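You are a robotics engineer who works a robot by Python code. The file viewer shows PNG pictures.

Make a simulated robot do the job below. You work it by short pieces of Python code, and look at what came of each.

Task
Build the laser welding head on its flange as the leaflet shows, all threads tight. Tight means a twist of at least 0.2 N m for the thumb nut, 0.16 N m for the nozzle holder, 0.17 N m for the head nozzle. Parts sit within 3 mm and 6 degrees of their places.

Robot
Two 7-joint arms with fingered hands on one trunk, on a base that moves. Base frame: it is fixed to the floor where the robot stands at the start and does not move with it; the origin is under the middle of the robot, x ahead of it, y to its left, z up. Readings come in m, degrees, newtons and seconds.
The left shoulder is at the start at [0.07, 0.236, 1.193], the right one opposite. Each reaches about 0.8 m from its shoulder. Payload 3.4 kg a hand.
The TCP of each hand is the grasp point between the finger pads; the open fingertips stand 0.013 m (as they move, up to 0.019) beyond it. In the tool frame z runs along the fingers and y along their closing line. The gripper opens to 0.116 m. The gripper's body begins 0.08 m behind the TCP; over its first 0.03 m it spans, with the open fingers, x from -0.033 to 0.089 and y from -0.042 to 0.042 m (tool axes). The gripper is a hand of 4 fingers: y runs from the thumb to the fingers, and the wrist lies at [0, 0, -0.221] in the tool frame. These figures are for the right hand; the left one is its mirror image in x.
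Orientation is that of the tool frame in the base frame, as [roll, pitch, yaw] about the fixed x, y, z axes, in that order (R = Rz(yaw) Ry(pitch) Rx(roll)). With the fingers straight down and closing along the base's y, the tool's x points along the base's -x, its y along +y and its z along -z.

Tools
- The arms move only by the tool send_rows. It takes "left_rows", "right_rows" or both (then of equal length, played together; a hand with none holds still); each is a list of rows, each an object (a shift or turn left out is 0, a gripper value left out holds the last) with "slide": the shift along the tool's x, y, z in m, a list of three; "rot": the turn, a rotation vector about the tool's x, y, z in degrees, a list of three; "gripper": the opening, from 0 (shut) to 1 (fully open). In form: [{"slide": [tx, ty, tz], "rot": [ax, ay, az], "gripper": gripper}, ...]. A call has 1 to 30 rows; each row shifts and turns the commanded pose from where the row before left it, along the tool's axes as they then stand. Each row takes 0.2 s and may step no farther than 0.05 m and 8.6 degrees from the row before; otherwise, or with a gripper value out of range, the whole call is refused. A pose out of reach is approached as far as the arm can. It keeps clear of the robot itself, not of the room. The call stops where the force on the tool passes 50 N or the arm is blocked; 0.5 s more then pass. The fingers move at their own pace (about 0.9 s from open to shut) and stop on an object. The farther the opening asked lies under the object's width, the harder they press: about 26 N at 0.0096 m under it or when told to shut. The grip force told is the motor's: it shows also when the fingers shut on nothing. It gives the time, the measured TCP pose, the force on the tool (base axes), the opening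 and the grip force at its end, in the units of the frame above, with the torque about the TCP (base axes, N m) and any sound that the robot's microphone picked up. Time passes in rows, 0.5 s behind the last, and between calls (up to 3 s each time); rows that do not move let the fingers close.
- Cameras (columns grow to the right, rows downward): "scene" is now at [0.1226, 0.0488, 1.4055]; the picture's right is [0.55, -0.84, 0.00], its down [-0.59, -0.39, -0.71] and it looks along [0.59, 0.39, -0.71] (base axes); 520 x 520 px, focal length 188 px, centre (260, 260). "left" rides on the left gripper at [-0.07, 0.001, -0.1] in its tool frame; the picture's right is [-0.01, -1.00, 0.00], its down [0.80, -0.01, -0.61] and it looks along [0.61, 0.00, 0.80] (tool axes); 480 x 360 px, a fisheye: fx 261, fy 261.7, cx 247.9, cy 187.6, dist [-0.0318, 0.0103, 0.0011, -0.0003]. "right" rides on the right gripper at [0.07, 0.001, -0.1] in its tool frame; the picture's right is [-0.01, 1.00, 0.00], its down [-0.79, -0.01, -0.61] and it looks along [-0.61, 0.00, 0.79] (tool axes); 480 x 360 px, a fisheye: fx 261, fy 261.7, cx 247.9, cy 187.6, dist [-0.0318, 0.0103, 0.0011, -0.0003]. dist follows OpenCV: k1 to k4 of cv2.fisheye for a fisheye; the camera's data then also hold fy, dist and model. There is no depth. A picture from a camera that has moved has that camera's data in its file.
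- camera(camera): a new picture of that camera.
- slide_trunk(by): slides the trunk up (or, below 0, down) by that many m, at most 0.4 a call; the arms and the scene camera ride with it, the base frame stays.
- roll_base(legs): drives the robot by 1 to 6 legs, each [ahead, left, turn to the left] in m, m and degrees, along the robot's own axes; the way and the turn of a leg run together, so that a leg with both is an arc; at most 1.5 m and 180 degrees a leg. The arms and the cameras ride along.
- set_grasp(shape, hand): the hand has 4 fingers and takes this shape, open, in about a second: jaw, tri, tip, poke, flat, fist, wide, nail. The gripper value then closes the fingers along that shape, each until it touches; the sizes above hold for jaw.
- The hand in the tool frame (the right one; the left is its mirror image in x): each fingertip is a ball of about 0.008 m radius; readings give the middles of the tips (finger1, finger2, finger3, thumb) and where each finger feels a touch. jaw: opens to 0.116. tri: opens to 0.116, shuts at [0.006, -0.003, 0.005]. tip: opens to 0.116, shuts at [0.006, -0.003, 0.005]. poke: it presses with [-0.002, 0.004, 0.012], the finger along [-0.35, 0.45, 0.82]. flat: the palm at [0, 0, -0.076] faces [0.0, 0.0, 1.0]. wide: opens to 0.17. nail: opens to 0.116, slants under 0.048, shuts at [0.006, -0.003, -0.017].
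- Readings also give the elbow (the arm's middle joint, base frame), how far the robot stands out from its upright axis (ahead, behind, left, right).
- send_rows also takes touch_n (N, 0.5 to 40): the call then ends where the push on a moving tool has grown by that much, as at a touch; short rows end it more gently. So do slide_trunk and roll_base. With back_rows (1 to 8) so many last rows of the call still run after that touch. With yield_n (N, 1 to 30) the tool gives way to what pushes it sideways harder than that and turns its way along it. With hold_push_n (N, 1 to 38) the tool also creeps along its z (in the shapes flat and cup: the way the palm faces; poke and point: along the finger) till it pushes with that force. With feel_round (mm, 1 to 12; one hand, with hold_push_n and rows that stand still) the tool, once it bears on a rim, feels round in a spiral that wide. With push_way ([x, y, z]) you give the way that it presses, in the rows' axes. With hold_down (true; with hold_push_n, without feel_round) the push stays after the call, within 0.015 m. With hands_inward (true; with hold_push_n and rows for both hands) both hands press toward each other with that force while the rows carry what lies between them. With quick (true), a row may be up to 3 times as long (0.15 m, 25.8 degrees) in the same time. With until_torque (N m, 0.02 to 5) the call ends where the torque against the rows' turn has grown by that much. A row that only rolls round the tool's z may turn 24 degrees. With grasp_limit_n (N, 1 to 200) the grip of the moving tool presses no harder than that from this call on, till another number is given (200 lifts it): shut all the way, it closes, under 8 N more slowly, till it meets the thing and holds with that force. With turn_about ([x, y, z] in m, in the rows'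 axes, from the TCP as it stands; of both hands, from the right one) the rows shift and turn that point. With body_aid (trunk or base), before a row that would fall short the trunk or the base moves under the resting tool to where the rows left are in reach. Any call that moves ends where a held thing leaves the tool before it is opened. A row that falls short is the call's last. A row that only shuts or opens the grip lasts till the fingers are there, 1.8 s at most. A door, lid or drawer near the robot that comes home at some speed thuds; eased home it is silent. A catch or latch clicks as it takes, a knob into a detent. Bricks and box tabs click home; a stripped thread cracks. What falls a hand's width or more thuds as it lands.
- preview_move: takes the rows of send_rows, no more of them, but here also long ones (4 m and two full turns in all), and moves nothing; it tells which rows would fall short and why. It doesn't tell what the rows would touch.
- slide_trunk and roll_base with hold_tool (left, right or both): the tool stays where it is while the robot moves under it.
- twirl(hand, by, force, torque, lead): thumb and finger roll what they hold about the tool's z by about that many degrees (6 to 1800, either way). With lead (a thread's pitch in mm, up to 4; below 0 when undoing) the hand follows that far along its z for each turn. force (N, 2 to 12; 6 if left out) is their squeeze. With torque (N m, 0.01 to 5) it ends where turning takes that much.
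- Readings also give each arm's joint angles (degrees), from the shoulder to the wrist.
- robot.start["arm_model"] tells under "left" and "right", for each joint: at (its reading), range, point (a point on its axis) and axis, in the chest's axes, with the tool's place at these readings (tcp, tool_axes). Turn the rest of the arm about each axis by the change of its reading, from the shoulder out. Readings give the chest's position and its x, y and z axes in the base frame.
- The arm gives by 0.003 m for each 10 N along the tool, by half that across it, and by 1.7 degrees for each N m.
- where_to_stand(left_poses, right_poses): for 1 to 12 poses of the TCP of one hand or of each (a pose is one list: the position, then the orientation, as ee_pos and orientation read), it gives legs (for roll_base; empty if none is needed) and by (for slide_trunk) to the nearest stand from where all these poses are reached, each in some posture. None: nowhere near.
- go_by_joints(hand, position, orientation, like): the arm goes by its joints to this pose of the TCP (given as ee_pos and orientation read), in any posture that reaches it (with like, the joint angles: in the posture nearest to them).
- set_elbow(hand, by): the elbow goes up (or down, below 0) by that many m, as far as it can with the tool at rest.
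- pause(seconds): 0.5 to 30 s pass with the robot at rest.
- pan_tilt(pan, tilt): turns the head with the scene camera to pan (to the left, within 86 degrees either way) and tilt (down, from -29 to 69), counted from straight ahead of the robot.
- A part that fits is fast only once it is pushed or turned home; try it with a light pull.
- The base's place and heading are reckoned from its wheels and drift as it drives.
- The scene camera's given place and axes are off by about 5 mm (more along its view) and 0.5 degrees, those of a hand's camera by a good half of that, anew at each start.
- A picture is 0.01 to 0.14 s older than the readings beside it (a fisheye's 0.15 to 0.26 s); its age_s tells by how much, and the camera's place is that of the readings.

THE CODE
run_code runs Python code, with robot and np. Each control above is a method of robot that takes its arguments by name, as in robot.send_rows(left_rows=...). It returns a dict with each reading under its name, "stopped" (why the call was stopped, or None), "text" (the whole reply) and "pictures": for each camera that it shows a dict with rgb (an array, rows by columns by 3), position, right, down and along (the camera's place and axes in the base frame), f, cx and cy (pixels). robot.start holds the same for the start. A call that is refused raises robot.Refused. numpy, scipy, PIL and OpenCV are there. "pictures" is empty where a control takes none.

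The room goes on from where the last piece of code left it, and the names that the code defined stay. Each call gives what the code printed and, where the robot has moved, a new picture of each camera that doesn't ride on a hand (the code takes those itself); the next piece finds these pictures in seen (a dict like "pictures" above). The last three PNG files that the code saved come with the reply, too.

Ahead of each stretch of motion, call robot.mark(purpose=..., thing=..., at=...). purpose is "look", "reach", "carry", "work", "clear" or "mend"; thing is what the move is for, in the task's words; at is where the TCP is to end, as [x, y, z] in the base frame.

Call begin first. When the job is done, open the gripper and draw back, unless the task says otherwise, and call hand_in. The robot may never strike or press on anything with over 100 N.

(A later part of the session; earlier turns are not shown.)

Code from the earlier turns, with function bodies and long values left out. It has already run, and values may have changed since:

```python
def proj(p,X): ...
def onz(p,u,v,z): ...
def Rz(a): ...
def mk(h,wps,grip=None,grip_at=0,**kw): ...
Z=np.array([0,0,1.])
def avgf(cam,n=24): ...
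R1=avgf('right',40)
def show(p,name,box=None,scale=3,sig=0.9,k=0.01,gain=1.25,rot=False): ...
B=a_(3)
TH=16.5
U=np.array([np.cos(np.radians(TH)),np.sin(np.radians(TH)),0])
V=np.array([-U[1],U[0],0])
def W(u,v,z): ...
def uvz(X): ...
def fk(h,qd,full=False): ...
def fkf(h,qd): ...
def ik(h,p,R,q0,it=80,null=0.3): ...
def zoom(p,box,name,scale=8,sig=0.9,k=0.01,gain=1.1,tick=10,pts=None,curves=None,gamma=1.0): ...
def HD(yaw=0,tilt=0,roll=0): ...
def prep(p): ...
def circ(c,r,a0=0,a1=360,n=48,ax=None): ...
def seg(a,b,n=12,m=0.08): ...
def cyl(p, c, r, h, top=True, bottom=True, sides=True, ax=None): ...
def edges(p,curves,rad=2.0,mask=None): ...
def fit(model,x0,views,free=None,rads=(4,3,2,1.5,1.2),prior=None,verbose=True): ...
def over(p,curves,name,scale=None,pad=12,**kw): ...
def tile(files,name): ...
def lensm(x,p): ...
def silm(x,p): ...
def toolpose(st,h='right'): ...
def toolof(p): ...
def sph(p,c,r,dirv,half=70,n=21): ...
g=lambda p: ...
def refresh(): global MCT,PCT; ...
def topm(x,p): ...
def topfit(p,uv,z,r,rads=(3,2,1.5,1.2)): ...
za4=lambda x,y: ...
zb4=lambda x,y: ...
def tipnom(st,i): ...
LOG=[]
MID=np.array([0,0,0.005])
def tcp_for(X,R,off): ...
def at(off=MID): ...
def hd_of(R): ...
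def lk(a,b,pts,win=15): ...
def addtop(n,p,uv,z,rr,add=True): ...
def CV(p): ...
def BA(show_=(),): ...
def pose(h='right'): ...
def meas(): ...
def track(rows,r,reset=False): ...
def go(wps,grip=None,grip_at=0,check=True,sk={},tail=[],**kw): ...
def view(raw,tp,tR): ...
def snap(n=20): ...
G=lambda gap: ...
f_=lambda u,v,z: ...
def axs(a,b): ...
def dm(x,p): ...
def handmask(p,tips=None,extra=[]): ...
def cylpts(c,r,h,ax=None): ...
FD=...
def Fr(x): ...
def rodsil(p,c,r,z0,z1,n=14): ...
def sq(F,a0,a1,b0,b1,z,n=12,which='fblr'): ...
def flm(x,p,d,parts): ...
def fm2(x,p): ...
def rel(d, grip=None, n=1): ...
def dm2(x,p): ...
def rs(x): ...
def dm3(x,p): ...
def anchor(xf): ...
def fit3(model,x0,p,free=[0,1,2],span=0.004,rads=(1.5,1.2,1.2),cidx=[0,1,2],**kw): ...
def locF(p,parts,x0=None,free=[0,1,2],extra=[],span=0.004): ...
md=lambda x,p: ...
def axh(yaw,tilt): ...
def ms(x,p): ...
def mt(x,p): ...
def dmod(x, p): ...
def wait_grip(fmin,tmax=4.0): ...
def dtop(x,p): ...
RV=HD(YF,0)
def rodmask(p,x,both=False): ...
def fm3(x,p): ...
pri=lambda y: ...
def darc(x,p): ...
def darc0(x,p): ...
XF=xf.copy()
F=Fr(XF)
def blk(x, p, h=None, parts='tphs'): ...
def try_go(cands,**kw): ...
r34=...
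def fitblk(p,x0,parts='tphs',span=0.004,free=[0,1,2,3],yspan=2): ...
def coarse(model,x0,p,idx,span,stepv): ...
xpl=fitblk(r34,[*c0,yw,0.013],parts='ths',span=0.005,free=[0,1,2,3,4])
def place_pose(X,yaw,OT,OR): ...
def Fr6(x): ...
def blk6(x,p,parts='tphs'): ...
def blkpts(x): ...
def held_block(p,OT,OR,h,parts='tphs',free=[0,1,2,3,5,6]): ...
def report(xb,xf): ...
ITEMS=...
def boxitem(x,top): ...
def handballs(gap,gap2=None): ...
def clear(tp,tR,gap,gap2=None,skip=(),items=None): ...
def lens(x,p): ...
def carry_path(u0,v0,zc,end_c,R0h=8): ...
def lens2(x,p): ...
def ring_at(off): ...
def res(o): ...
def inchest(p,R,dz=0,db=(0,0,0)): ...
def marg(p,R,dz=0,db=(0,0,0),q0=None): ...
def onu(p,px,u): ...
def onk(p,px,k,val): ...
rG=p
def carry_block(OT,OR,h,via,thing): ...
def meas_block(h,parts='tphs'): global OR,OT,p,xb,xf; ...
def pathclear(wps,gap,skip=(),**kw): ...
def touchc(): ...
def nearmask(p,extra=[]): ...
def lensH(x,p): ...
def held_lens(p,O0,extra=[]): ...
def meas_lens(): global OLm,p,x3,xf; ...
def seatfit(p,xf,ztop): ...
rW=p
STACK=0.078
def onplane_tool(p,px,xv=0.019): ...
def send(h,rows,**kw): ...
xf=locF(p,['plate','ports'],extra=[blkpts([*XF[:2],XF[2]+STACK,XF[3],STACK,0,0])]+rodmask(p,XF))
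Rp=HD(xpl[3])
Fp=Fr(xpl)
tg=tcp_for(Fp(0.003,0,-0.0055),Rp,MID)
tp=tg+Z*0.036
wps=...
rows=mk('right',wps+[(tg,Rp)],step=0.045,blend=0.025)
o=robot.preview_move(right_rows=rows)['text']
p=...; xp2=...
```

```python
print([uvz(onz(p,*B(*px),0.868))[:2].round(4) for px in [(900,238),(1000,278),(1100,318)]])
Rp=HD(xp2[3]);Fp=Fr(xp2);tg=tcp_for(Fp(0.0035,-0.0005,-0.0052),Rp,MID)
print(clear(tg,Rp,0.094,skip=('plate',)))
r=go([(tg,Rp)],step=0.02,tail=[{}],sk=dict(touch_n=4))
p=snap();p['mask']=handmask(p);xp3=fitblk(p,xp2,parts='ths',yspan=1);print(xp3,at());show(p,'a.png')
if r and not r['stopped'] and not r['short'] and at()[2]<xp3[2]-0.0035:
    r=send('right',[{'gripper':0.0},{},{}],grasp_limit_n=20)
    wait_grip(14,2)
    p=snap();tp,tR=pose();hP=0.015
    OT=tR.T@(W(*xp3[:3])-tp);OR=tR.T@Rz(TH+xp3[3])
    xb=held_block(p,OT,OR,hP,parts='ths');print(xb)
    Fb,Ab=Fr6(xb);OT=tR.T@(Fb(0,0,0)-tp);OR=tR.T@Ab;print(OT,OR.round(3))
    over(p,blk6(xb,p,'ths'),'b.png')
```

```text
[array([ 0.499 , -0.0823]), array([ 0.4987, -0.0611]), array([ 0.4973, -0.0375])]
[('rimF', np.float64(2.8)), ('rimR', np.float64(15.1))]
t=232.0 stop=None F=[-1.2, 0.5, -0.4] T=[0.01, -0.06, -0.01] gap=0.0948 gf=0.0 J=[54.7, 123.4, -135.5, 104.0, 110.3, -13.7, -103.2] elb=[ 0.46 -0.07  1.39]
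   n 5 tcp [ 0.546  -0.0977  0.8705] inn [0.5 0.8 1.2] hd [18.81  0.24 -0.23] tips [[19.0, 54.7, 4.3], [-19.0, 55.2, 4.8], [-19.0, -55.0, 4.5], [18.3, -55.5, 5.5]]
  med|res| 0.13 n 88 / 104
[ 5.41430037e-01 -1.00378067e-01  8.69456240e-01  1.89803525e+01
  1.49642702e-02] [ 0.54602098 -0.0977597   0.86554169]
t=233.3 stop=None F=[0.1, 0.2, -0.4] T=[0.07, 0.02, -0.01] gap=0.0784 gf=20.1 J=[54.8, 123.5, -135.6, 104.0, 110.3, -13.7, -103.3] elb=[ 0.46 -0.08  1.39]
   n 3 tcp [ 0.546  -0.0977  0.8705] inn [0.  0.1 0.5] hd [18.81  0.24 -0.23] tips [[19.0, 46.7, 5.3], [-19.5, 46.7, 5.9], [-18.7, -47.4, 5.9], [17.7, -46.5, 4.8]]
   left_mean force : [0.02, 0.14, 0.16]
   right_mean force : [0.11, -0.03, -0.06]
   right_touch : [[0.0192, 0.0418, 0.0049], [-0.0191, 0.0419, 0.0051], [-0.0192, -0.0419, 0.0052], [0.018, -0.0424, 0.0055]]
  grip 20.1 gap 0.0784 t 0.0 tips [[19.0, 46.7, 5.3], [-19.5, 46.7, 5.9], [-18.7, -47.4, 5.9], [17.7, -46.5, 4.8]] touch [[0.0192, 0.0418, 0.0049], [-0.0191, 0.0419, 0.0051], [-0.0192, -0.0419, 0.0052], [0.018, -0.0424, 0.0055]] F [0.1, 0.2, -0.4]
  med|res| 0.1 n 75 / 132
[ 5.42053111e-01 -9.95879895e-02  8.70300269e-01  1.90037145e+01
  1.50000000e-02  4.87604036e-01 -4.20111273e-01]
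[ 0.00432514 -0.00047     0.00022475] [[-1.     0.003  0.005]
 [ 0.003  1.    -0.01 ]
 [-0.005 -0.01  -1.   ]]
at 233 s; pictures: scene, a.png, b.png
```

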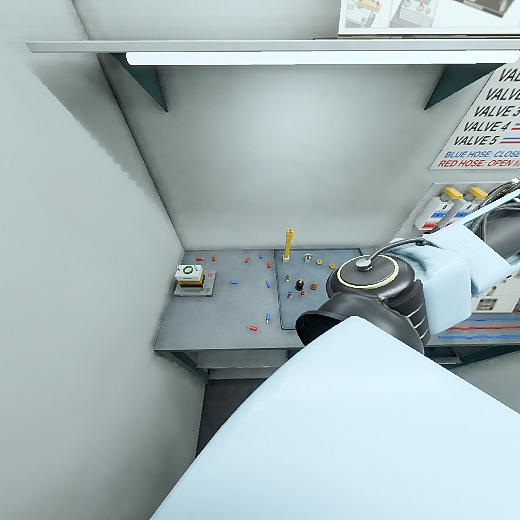

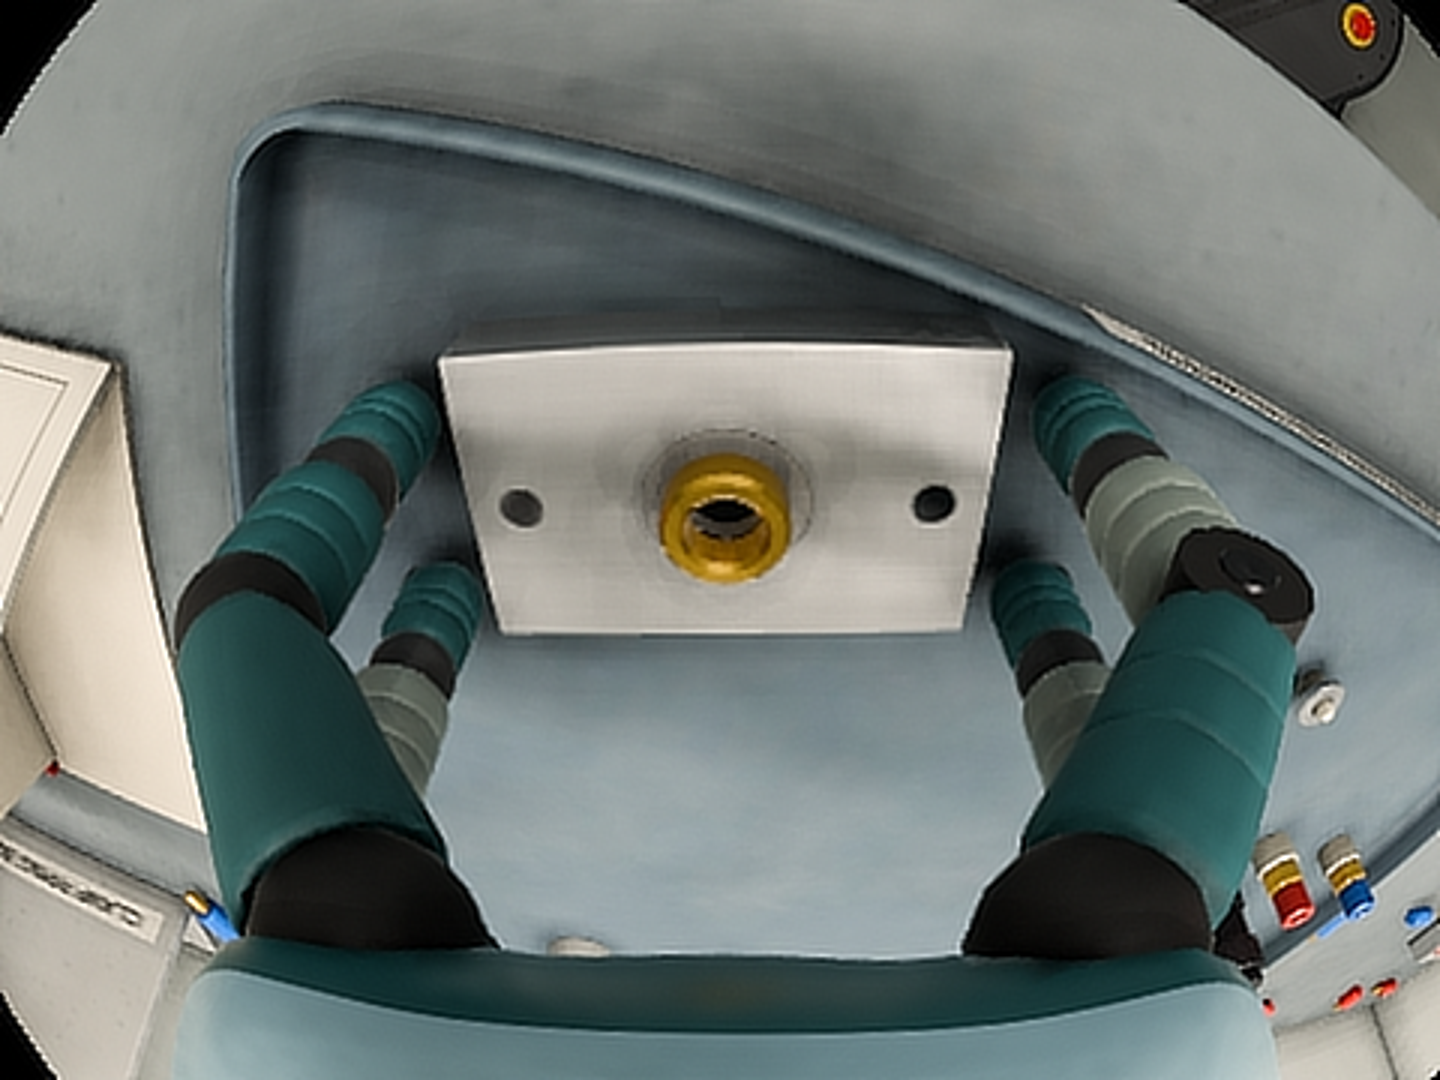

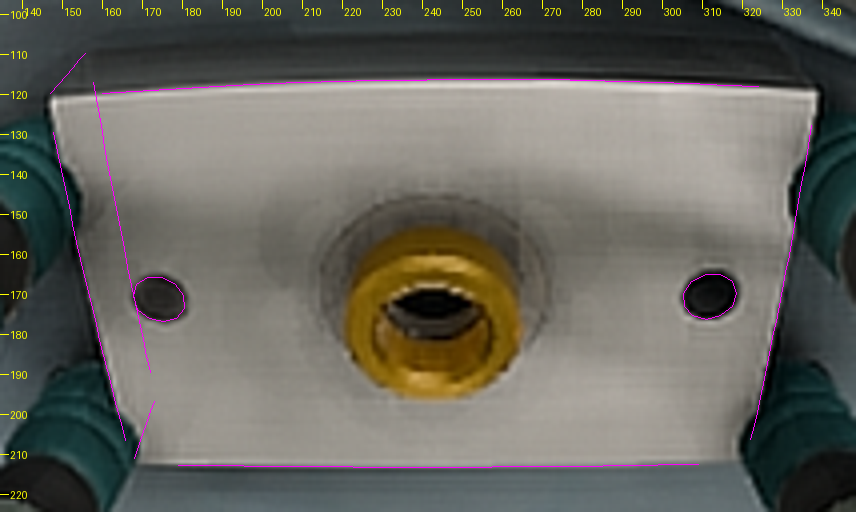

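```python
xb=held_block(p,OT,tR.T@Rz(TH+xp3[3]),hP,parts='th',free=[0,1,2,3]);Fb,Ab=Fr6(xb);OT=tR.T@(Fb(0,0,0)-tp);OR=tR.T@Ab;print(xb,OT)
ITEMS.pop('plate',None)
t_,R_=place_pose(F(0,0,0.108+0.010+hP),XF[3],OT,OR);print(uvz(t_),hd_of(R_),clear(t_,R_,0.095))
wps=[(tp+Z*0.06+U*0.012+V*0.008,tR),(W(0.60,0.08,0.975),HD(12)),(W(0.64,0.33,1.02),HD(4)),(t_-0.06*V-0.006*U+Z*0.008,R_),(t_,R_)]
print(pathclear(wps,0.08,step=0.045,blend=0.025,skip=('rimF','rimR')))
robot.mark(purpose='carry',thing='end plate',at=(t_-Z*0.04).tolist())
r=try_go([wps],step=0.042,blend=0.025)
p=snap();show(p,'a.png')
```

```text
med|res| 0.22 n 73 / 104
[ 5.41828233e-01 -9.95369422e-02  8.70587708e-01  1.88637977e+01
  1.50000000e-02 -1.44312637e-14  2.05850663e-14] [ 4.52031400e-03 -3.50300595e-04 -6.40001289e-05]
[0.67806022 0.57662067 1.02401808] (np.float64(-0.5816865903842853), np.float64(0.24434477565680826), np.float64(-0.2264174725344484)) [('wallL', np.float64(20.4)), ('wallB', np.float64(150.9))]
('wallL', np.float64(20.7))
path 0 20
t=238.7 stop=None F=[-0.4, -0.4, -0.6] T=[0.01, -0.01, -0.01] gap=0.0778 gf=20.0 J=[63.2, 26.3, -54.9, 61.9, 58.0, -96.7, -13.0] elb=[0.58 0.29 1.22]
   n 22 tcp [0.6774 0.5778 1.0242] inn [-0.9  1.5  0.3] hd [-0.55  0.24 -0.17] tips [[19.0, 46.7, 5.3], [-19.5, 46.7, 5.9], [-18.7, -47.4, 5.9], [17.7, -46.5, 4.8]]
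   left_mean force : [-0.1, -0.11, -0.23]
   right_mean force : [0.3, 0.24, -1.97]
   right_touch : [[0.0188, 0.0416, 0.0047], [-0.0188, 0.0418, 0.0057], [-0.0192, -0.0425, 0.0055], [0.0189, -0.042, 0.0045]]
at 239 s; pictures: scene, a.png
```

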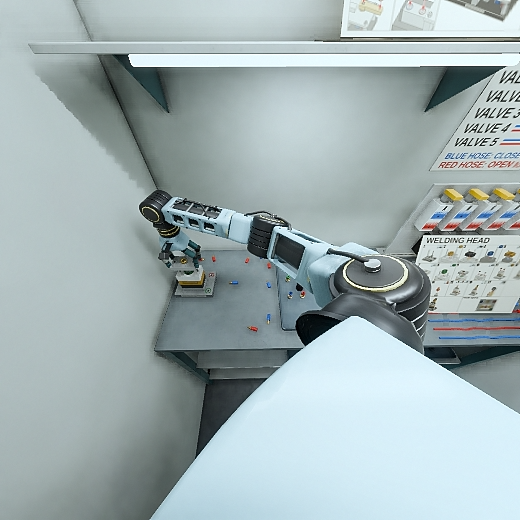

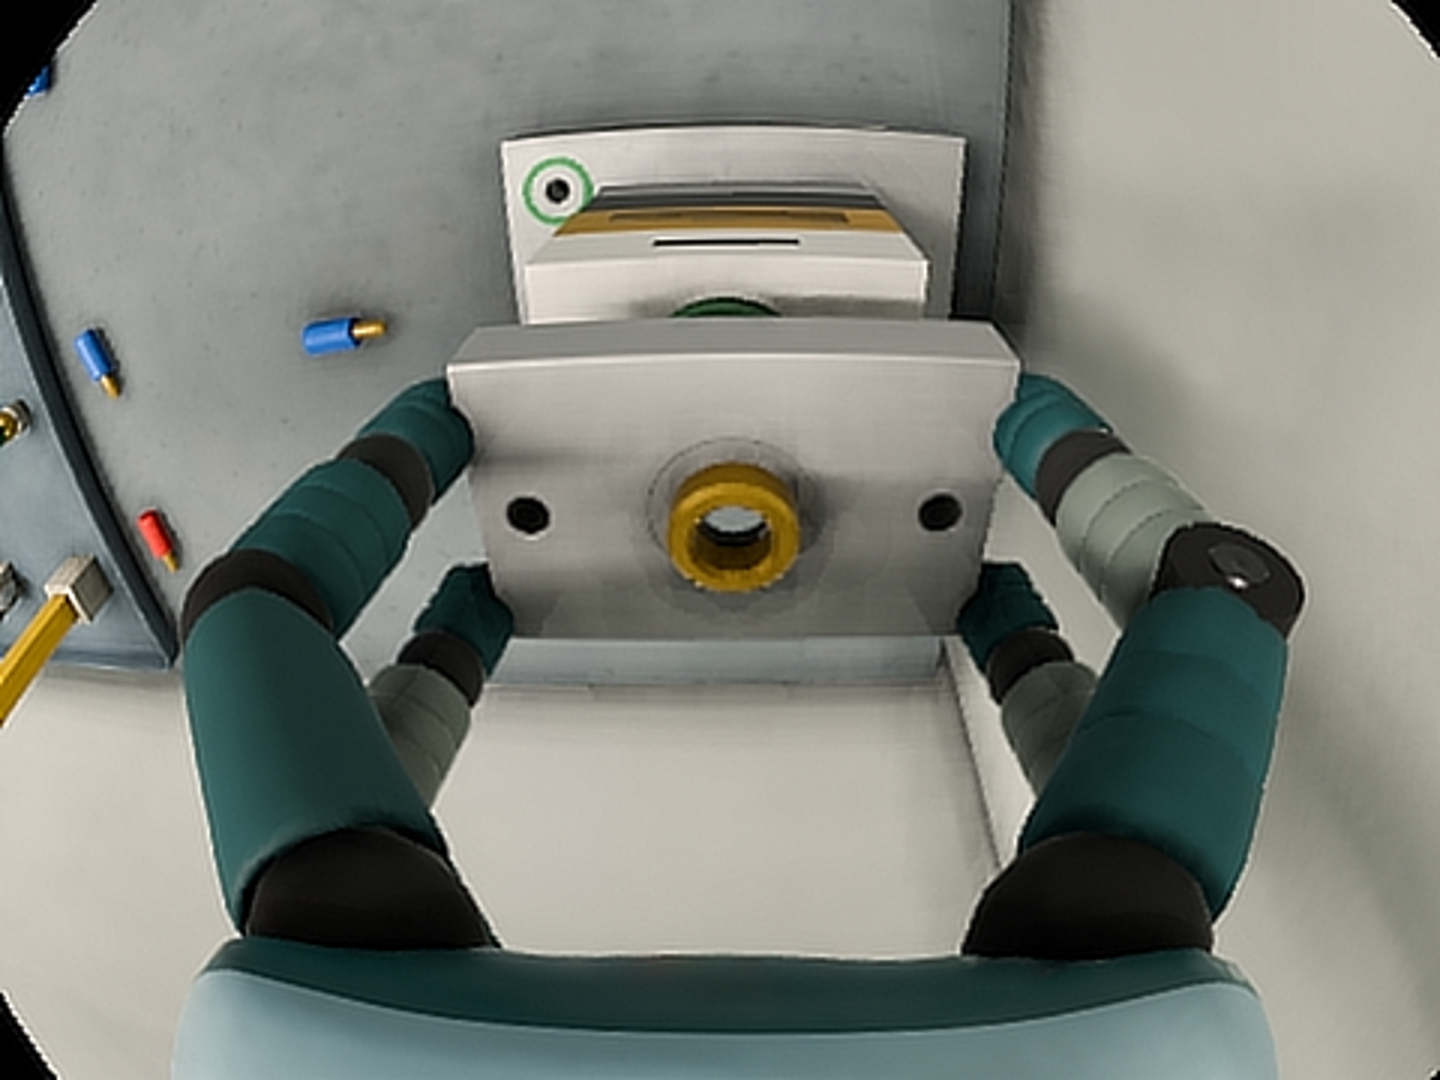

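```python
tp,tR=pose()
def pl6(x,p):
    F_,A_=Fr6(x);return blk6(x,p,'th')+[np.array([F_(-0.027,b,-x[4]) for b in np.linspace(-0.035,0.035,16)])]
A_=tR@OR;n=A_[:,2];x0=[*uvz(tp+tR@OT),np.degrees(np.arctan2(A_[1,0],A_[0,0]))-TH,hP,-np.degrees(n@V),np.degrees(n@U)]
p['mask']=handmask(p);xb=coarse(pl6,x0,p,[0,1,2],[0.002]*3,[0.0004]*3)
xb=fit(pl6,xb,[p],free=[0,1,2,3,4,5,6],rads=(1.5,1.2,1.2),prior=lambda y:np.r_[(y[5]-x0[5])*2,(y[6]-x0[6])*2]);print(np.round(xb,4))
stk=blkpts([*XF[:2],XF[2]+STACK,XF[3],STACK,0,0])
xf=locF(p,['plate','ports'],extra=[blkpts(xb),stk]);print((xf-XF)*1e3)
xf4=locF(p,['plate','ports'],x0=xf,free=[0,1,2,3],extra=[blkpts(xb),stk]);print((xf4-XF)*1e3)
def wfront(x,p):
    F_=Fr(x);return [np.array([F_(-0.027,b,c) for b in np.linspace(-0.036,0.036,20)]) for c in (0,-0.026,-0.052)]+[np.array([F_(a,s*0.042,0) for a in np.linspace(-0.026,-0.008,8)]) for s in (-1,1)]+[np.array([F_(-0.027,s*0.042,c) for c in np.linspace(-0.05,-0.004,10)]) for s in (-1,1)]
p['mask']=handmask(p,extra=[blkpts(xb)]);xs=fit3(wfront,[*xf[:2],xf[2]+STACK,xf[3]],p,free=[0,1,2,3],span=0.002);print((xs[:3]-xf[:3])*1e3,xs[3])
report(xb,xf);report(xb,[*xs[:2],xs[2]-STACK,xs[3]])
over(p,flm(xf,p,FD,['plate','ports'])+pl6(xb,p)+wfront(xs,p),'a.png')
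```

```text
med|res| 0.16 n 88 / 120
[ 0.6736  0.5779  1.0233 -0.5395  0.0154  0.0086 -0.047 ]
  med|res| 0.09 n 65 / 168
[ 0.97301815 -0.2619205  -0.3780313   0.        ]
  med|res| 0.09 n 65 / 168
[   1.02728975   -0.31359288   -0.34945188 -168.04910341]
  med|res| 0.14 n 90 / 96
[-0.26765797 -0.36300436 77.63417083] -0.7202517603569168
 hole-rodtop -1 [-0.89  1.8   9.25]
 hole-rodtop 1 [-0.88  1.8   9.26]
 hole-rodtop -1 [-0.51  2.16  9.61]
 hole-rodtop 1 [-0.72  2.16  9.62]
at 239 s; pictures: a.png
```

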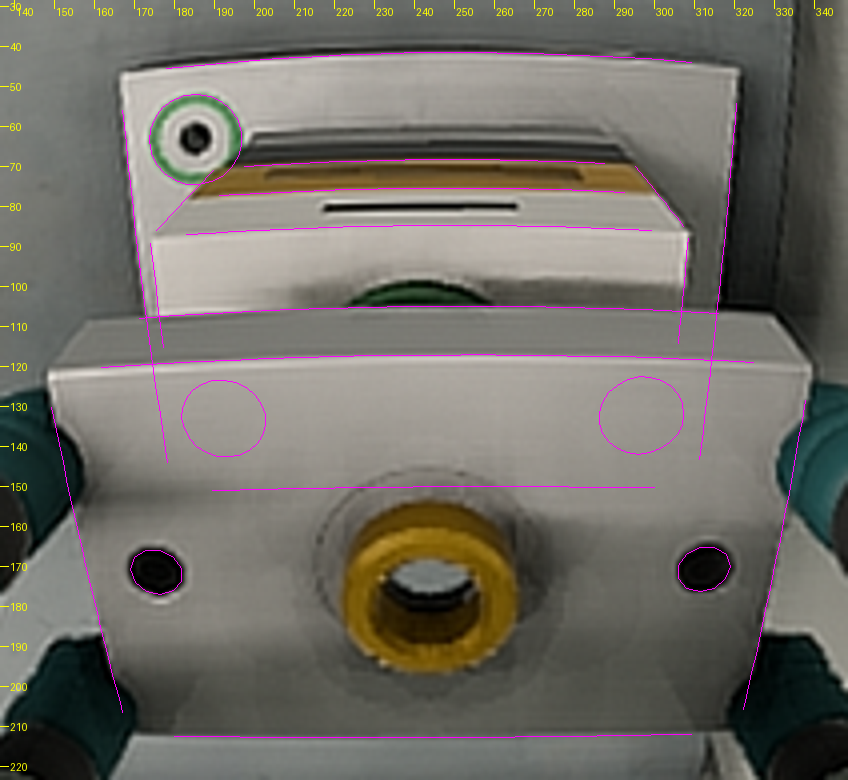

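```python
Fb,Ab=Fr6(xb);OT=tR.T@(Fb(0,0,0)-tp);OR=tR.T@Ab
anchor(xf)
d=0.0007*U-0.00195*V
r=send('right',rel(d-Z*0.004)+[{}]+rel(-Z*0.012,n=3),touch_n=2.5)
print('plate top over boss',(at(OT)-XF[:3])*1e3,uvz(np.array(r['right_force'])))
if not r['stopped']:
    dz=at(OT)[2]-(XF[2]+0.0935)+0.001
    r=send('right',rel(-Z*dz,n=4)+[{}],touch_n=5)
    print('plate top over boss',(at(OT)-XF[:3])*1e3,uvz(np.array(r['right_force'])))
p=snap();show(p,'a.png')
```

```text
anchor shift mm [-0.97  0.26  0.38]
t=240.3 stop=stopped in row 5 (right hand): the force on the tool changed by as much as was asked; the commanded pose now lies on the row's line, as far along as the tool got F=[-0.5, 0.4, -1.4] T=[-0.01, 0.01, 0.02] gap=0.0777 gf=20.0 J=[62.4, 26.4, -55.0, 61.6, 57.7, -95.8, -13.4] elb=[0.58 0.28 1.22]
   n 5 tcp [0.6774 0.5756 1.0165] inn [ 0.3 -0.4  7.9] hd [-0.48  0.25 -0.08] tips [[19.0, 46.7, 5.3], [-19.5, 46.7, 5.9], [-18.7, -47.4, 5.9], [17.7, -46.5, 4.8]]
   right_touch : [[0.0197, 0.0423, 0.0048], [-0.0192, 0.042, 0.0053], [-0.0194, -0.0426, 0.0048], [0.0175, -0.0412, 0.0048]]
   stopped in row 5 (right hand) : the force on the tool changed by as much as was asked; the commanded pose now lies on the row's line, as far along as the tool got
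plate top over boss [ 1.23813832e-01 -5.81427307e-01  1.24485323e+02] [-0.36580373  0.52553557 -1.4       ]
at 240 s; pictures: scene, a.png
```

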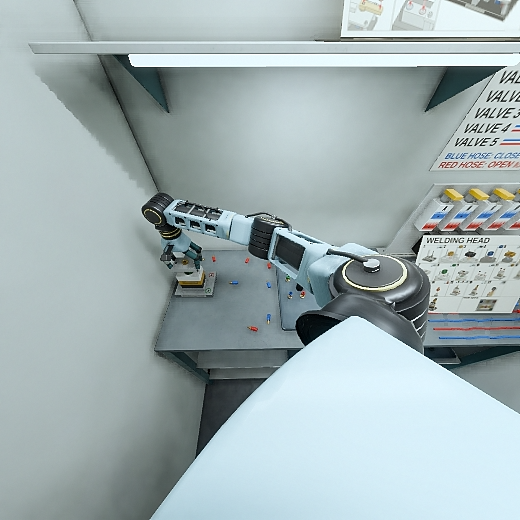

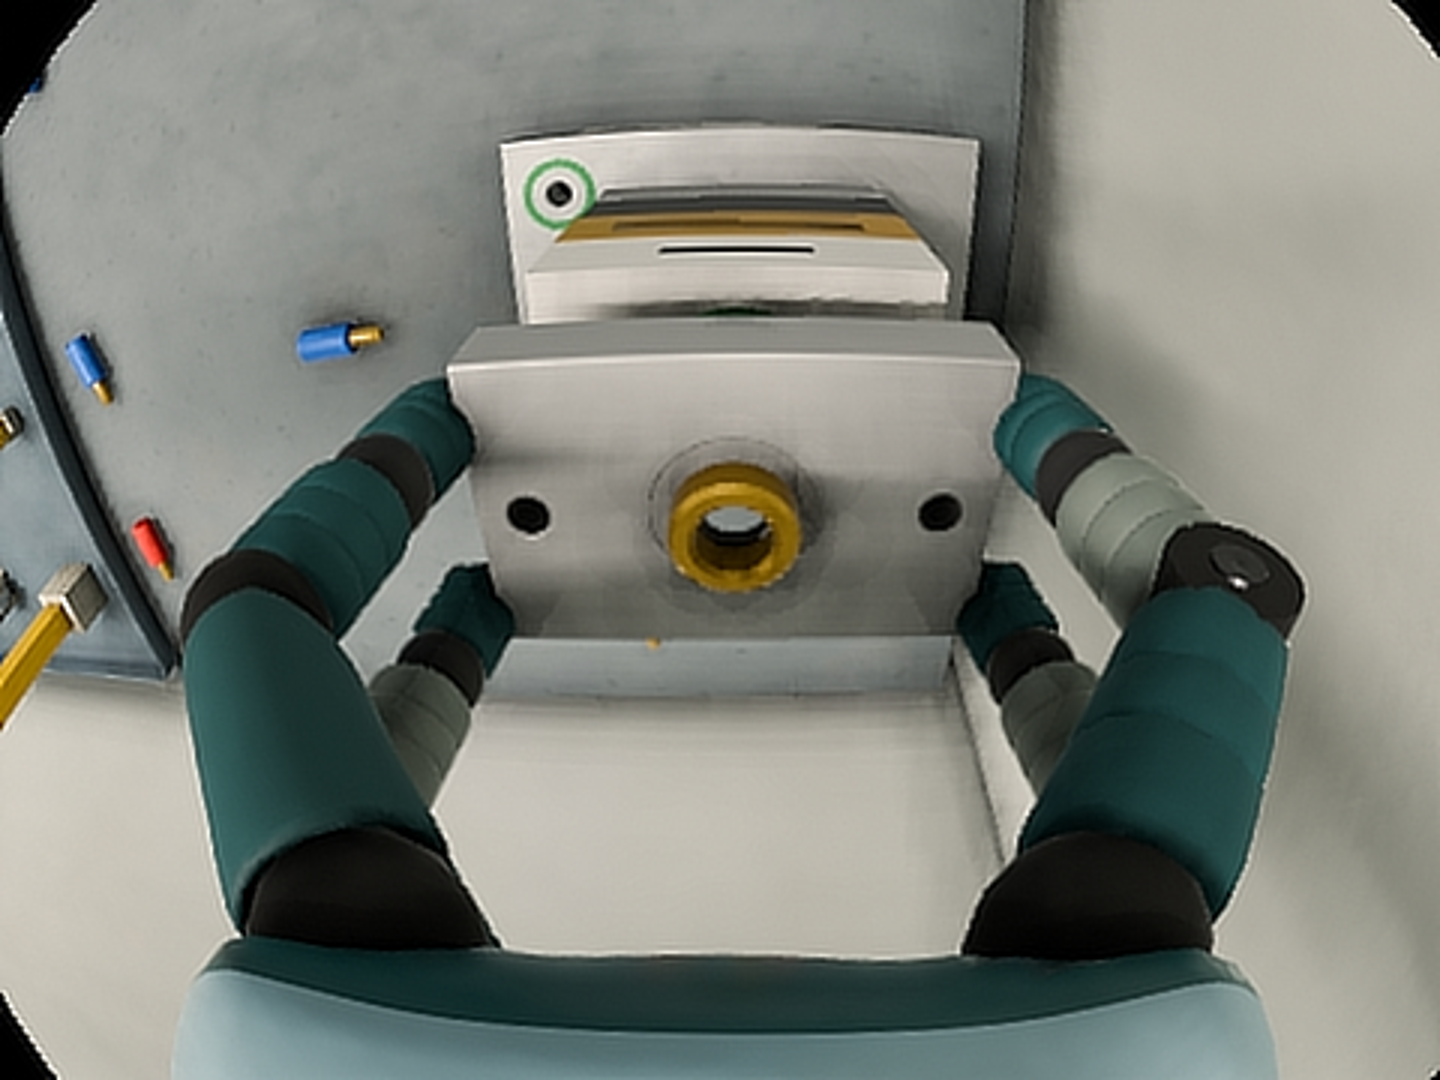

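```python
def meas_plate():
    global xb,xf,xs
    tp,tR=p['tp'],p['tR']
    A_=tR@OR;n=A_[:,2];x0=[*uvz(tp+tR@OT),np.degrees(np.arctan2(A_[1,0],A_[0,0]))-TH,hP,-np.degrees(n@V),np.degrees(n@U)]
    p['mask']=handmask(p);xb=coarse(pl6,x0,p,[0,1,2],[0.002]*3,[0.0004]*3)
    xb=fit(pl6,xb,[p],free=[0,1,2,3,4,5,6],rads=(1.5,1.2,1.2),prior=lambda y:np.r_[(y[5]-x0[5])*2,(y[6]-x0[6])*2]);print(np.round(xb,4))
    xf=locF(p,['plate','ports'],extra=[blkpts(xb),stk]);print((xf-XF)*1e3)
    p['mask']=handmask(p,extra=[blkpts(xb)]);xs=fit3(wfront,[*xf[:2],xf[2]+STACK,xf[3]],p,free=[0,1,2,3],span=0.002);print((xs[:3]-xf[:3])*1e3,xs[3])
    report(xb,xf);report(xb,[*xs[:2],xs[2]-STACK,xs[3]])
    over(p,flm(xf,p,FD,['plate','ports'])+pl6(xb,p)+wfront(xs,p),'a.png')
meas_plate()
```

```text
med|res| 0.14 n 86 / 120
[ 0.6734  0.5762  1.0159 -0.7336  0.015  -0.5539  0.4379]
  med|res| 0.12 n 63 / 168
[0.80436071 0.32462171 0.16058375 0.        ]
  med|res| 0.08 n 87 / 96
[-0.38560186 -0.50030275 77.87759131] -0.65160385677992
 hole-rodtop -1 [-1.18 -0.56  2.02]
 hole-rodtop 1 [-0.94 -0.57  1.37]
 hole-rodtop -1 [-0.72 -0.06  2.14]
 hole-rodtop 1 [-0.63 -0.07  1.5 ]
at 240 s; pictures: a.png
```

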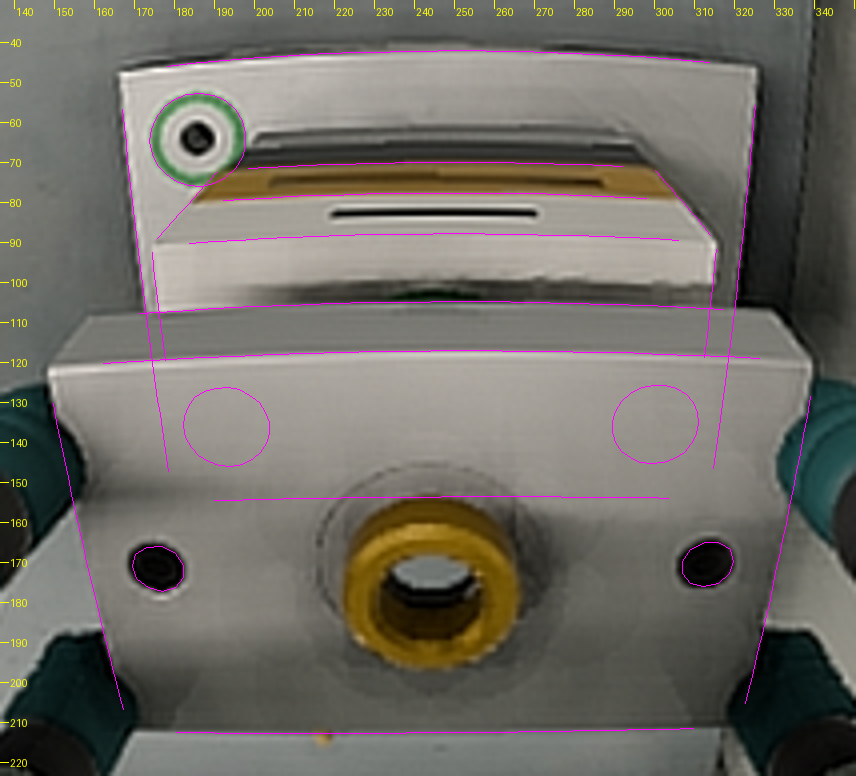

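```python
anchor(xf)
r=send('right',rel(0.0007*U+0.0002*V)+rel(-Z*0.008,n=3),touch_n=4)
print('plate top over boss',(at(OT)-XF[:3])*1e3,uvz(np.array(r['right_force'])))
if not r['stopped']:
    dz=at(OT)[2]-(XF[2]+0.0935)+0.001
    r=send('right',rel(-Z*dz,n=4)+[{}],touch_n=5)
    print('plate top over boss',(at(OT)-XF[:3])*1e3,uvz(np.array(r['right_force'])))
p=snap();show(p,'a.png')
```

```text
anchor shift mm [-0.8  -0.32 -0.16]
t=241.5 stop=None F=[-0.5, 0.4, -1.2] T=[-0.01, 0.01, 0.03] gap=0.0778 gf=20.0 J=[61.9, 26.1, -55.1, 60.9, 57.4, -94.9, -13.7] elb=[0.58 0.29 1.22]
   n 4 tcp [0.6773 0.5755 1.0084] inn [-0.9  0.4  1.1] hd [-0.49  0.25 -0.07] tips [[19.0, 46.7, 5.3], [-19.5, 46.7, 5.9], [-18.7, -47.4, 5.9], [17.7, -46.5, 4.8]]
   right_touch : [[0.0192, 0.0412, 0.0046], [-0.019, 0.0416, 0.0052], [-0.0189, -0.0416, 0.0048], [0.0181, -0.0418, 0.0048]]
plate top over boss [-4.09119396e-02 -6.80756778e-01  1.16393456e+02] [-0.36580373  0.52553557 -1.2       ]
t=242.9 stop=None F=[-0.3, 1.0, -1.7] T=[0.03, 0.01, 0.01] gap=0.0777 gf=19.8 J=[60.3, 25.1, -55.6, 58.5, 56.5, -92.0, -14.6] elb=[0.57 0.29 1.22]
   n 5 tcp [0.6773 0.5756 0.9845] inn [0.4 0.8 0.3] hd [-0.5   0.24 -0.08] tips [[19.0, 46.7, 5.3], [-19.5, 46.7, 5.9], [-18.7, -47.4, 5.9], [17.7, -46.5, 4.8]]
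   right_touch : [[0.0186, 0.0418, 0.0049], [-0.0199, 0.0419, 0.0051], [-0.0198, -0.0413, 0.0052], [0.0175, -0.0414, 0.0053]]
plate top over boss [-1.25231693e-02 -6.18548579e-01  9.25209758e+01] [-0.00363058  1.04402434 -1.7       ]
at 243 s; pictures: scene, a.png
```

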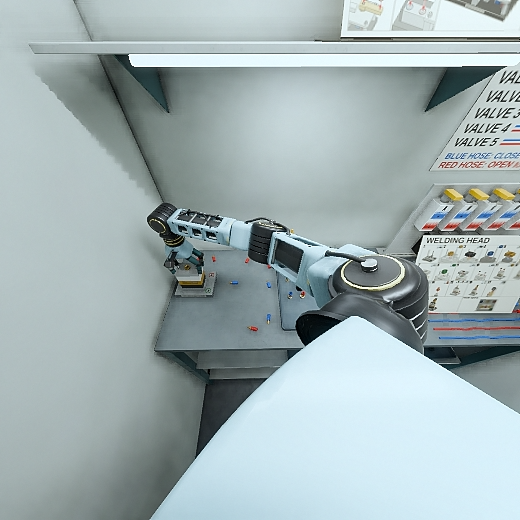

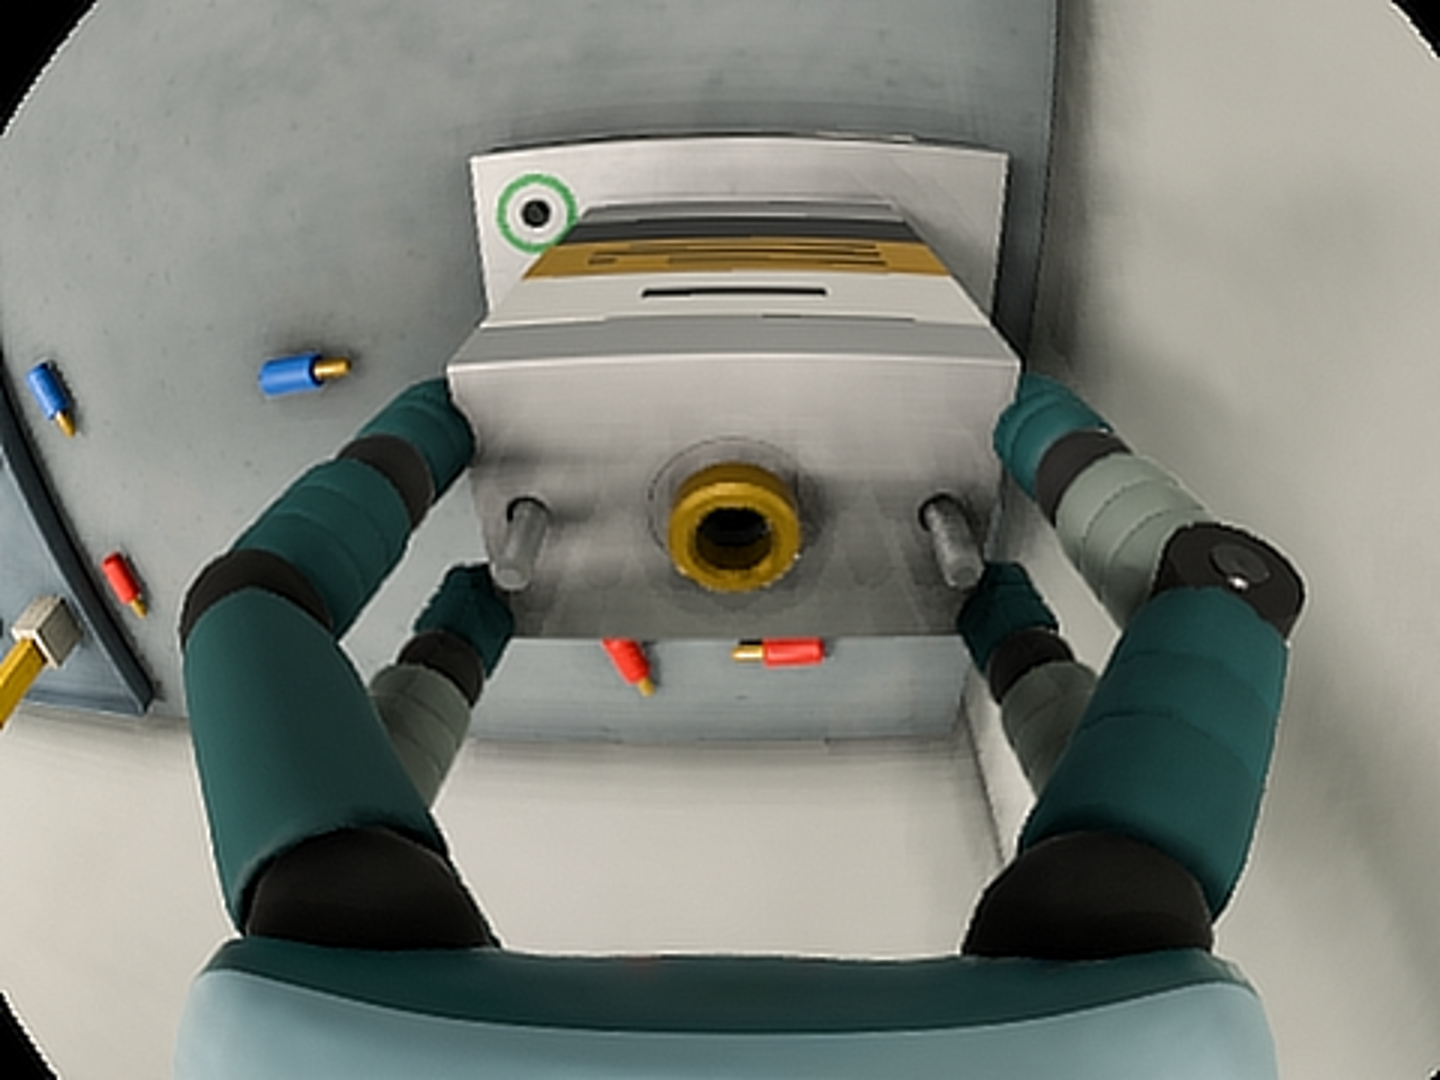

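```python
robot.mark(purpose='clear',thing='end plate',at=(pose()[0]+Z*0.045).tolist())
r=send('right',rel(-Z*0.0006,grip=G(0.096))+[{},{}])
p=snap();rPl=p
stk=blkpts([*XF[:2],XF[2]+0.093,XF[3],0.093,0,0])
xf=locF(p,['plate','ports'],extra=[stk]);print((xf-XF)*1e3)
p['mask']=handmask(p,extra=[cylpts(F(0,s_*0.033,0.111),0.0036,0.017) for s_ in (-1,1)])
xb=fit3(pl6,[*xf[:2],xf[2]+0.093,xf[3],0.015,0,0],p,free=[0,1,2,3,4],span=0.002);print((xb[:3]-xf[:3])*1e3,xb[3:])
anchor(xf)
zoom(rW,(340,105,385,150),'a.png',scale=16)
q=LOG[-8]
for i,q in enumerate(LOG):
    for nm,c in (('A',W(0.558,0.075,0.865)),('B',W(0.561,0.025,0.865))):
        w=proj(q,c);d=(c-q['position'])
        if 0<w[0]<480 and 0<w[1]<320 and d@np.array(q['along'])>0 and np.linalg.norm(d)<0.3: print(i,nm,uvz(q['position']).round(3),np.round(w),round(np.linalg.norm(d),3))
zoom(p,(150,140,340,215),'b.png',scale=7)
```

```text
t=244.3 stop=None F=[-0.9, -0.1, 0.4] T=[-0.01, -0.03, 0.0] gap=0.0969 gf=0.0 J=[60.2, 25.0, -55.7, 58.3, 56.4, -91.8, -14.7] elb=[0.57 0.29 1.22]
   n 3 tcp [0.6773 0.5757 0.984 ] inn [0.2 0.6 1.5] hd [-0.48  0.25 -0.08] tips [[19.4, 56.2, 5.4], [-18.6, 56.8, 4.0], [-19.2, -56.5, 5.4], [17.9, -57.2, 5.1]]
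   left_mean force : [-0.08, -0.17, 0.03]
   right_mean force : [0.38, 0.16, -0.42]
  med|res| 0.09 n 57 / 168
[ 0.58508277  0.37952266 -1.0393635   0.        ]
  med|res| 0.12 n 82 / 120
[-0.6488448  -0.47849594 93.47543461] [-0.7017931   0.01517448  0.          0.        ]
anchor shift mm [-0.59 -0.38  1.04]
27 B [ 0.626 -0.178  1.018] [376. 233.] 0.262
28 A [ 0.625 -0.176  0.977] [384. 291.] 0.283
28 B [ 0.625 -0.176  0.977] [388. 266.] 0.239
48 B [ 0.661 -0.079  1.005] [468.  19.] 0.201
53 A [ 0.616 -0.056  1.013] [361. 188.] 0.205
53 B [ 0.616 -0.056  1.013] [358. 130.] 0.177
54 A [ 0.614 -0.056  0.978] [375. 220.] 0.181
54 B [ 0.614 -0.056  0.978] [376. 158.] 0.148
67 A [ 0.479 -0.12   1.008] [424. 213.] 0.254
67 B [ 0.479 -0.12   1.008] [387. 203.] 0.219
68 A [ 0.48  -0.119  0.971] [443. 240.] 0.235
68 B [ 0.48  -0.119  0.971] [405. 234.] 0.197
69 A [ 0.48  -0.12   0.971] [443. 240.] 0.235
69 B [ 0.48  -0.12   0.971] [405. 234.] 0.197
at 244 s; pictures: scene, a.png, b.png
```

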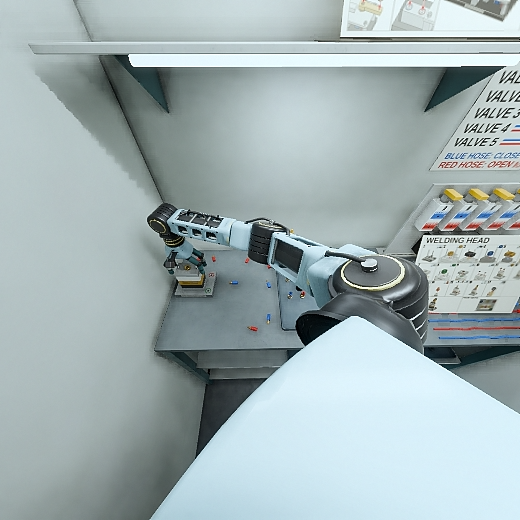

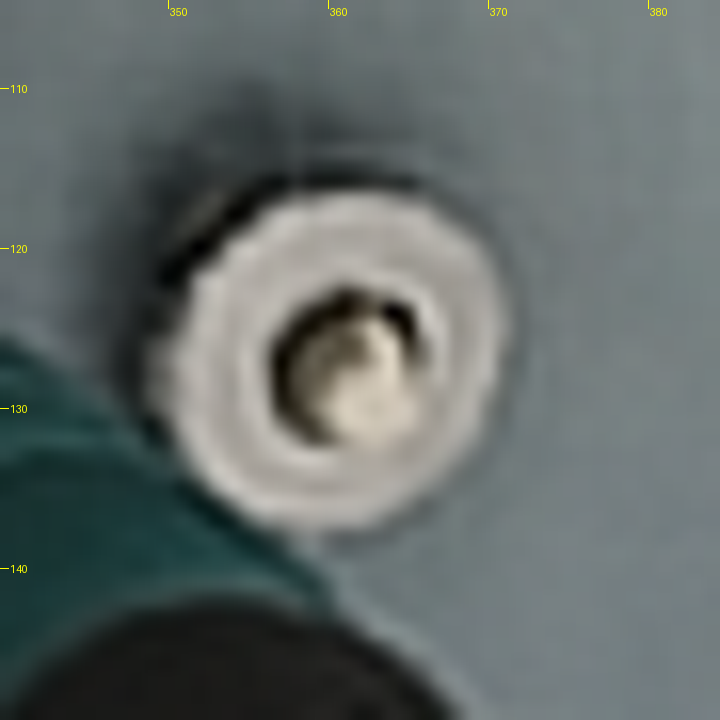

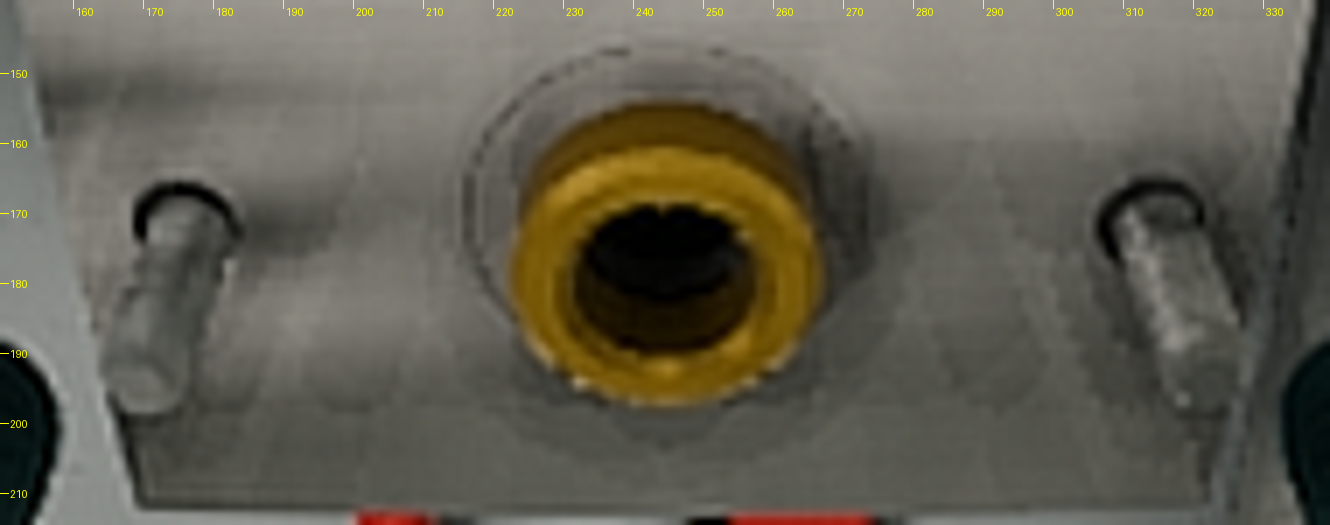

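```python
def LV(i): q=LOG[i];return view(q,*q['est'])
zoom(LV(68),(420,212,462,256),'t1.png',scale=12);zoom(LV(67),(402,190,444,234),'t2.png',scale=12);zoom(LV(48),(445,0,480,40),'t3.png',scale=13);zoom(LV(28),(365,245,410,310),'t4.png',scale=8)
tile(['t1.png','t2.png','t3.png','t4.png'],'a.png')
s=avgf('scene',20);zoom(s,(270,270,330,335),'b.png',scale=12)
```

```text
at 244 s; pictures: t4.png, a.png, b.png
```

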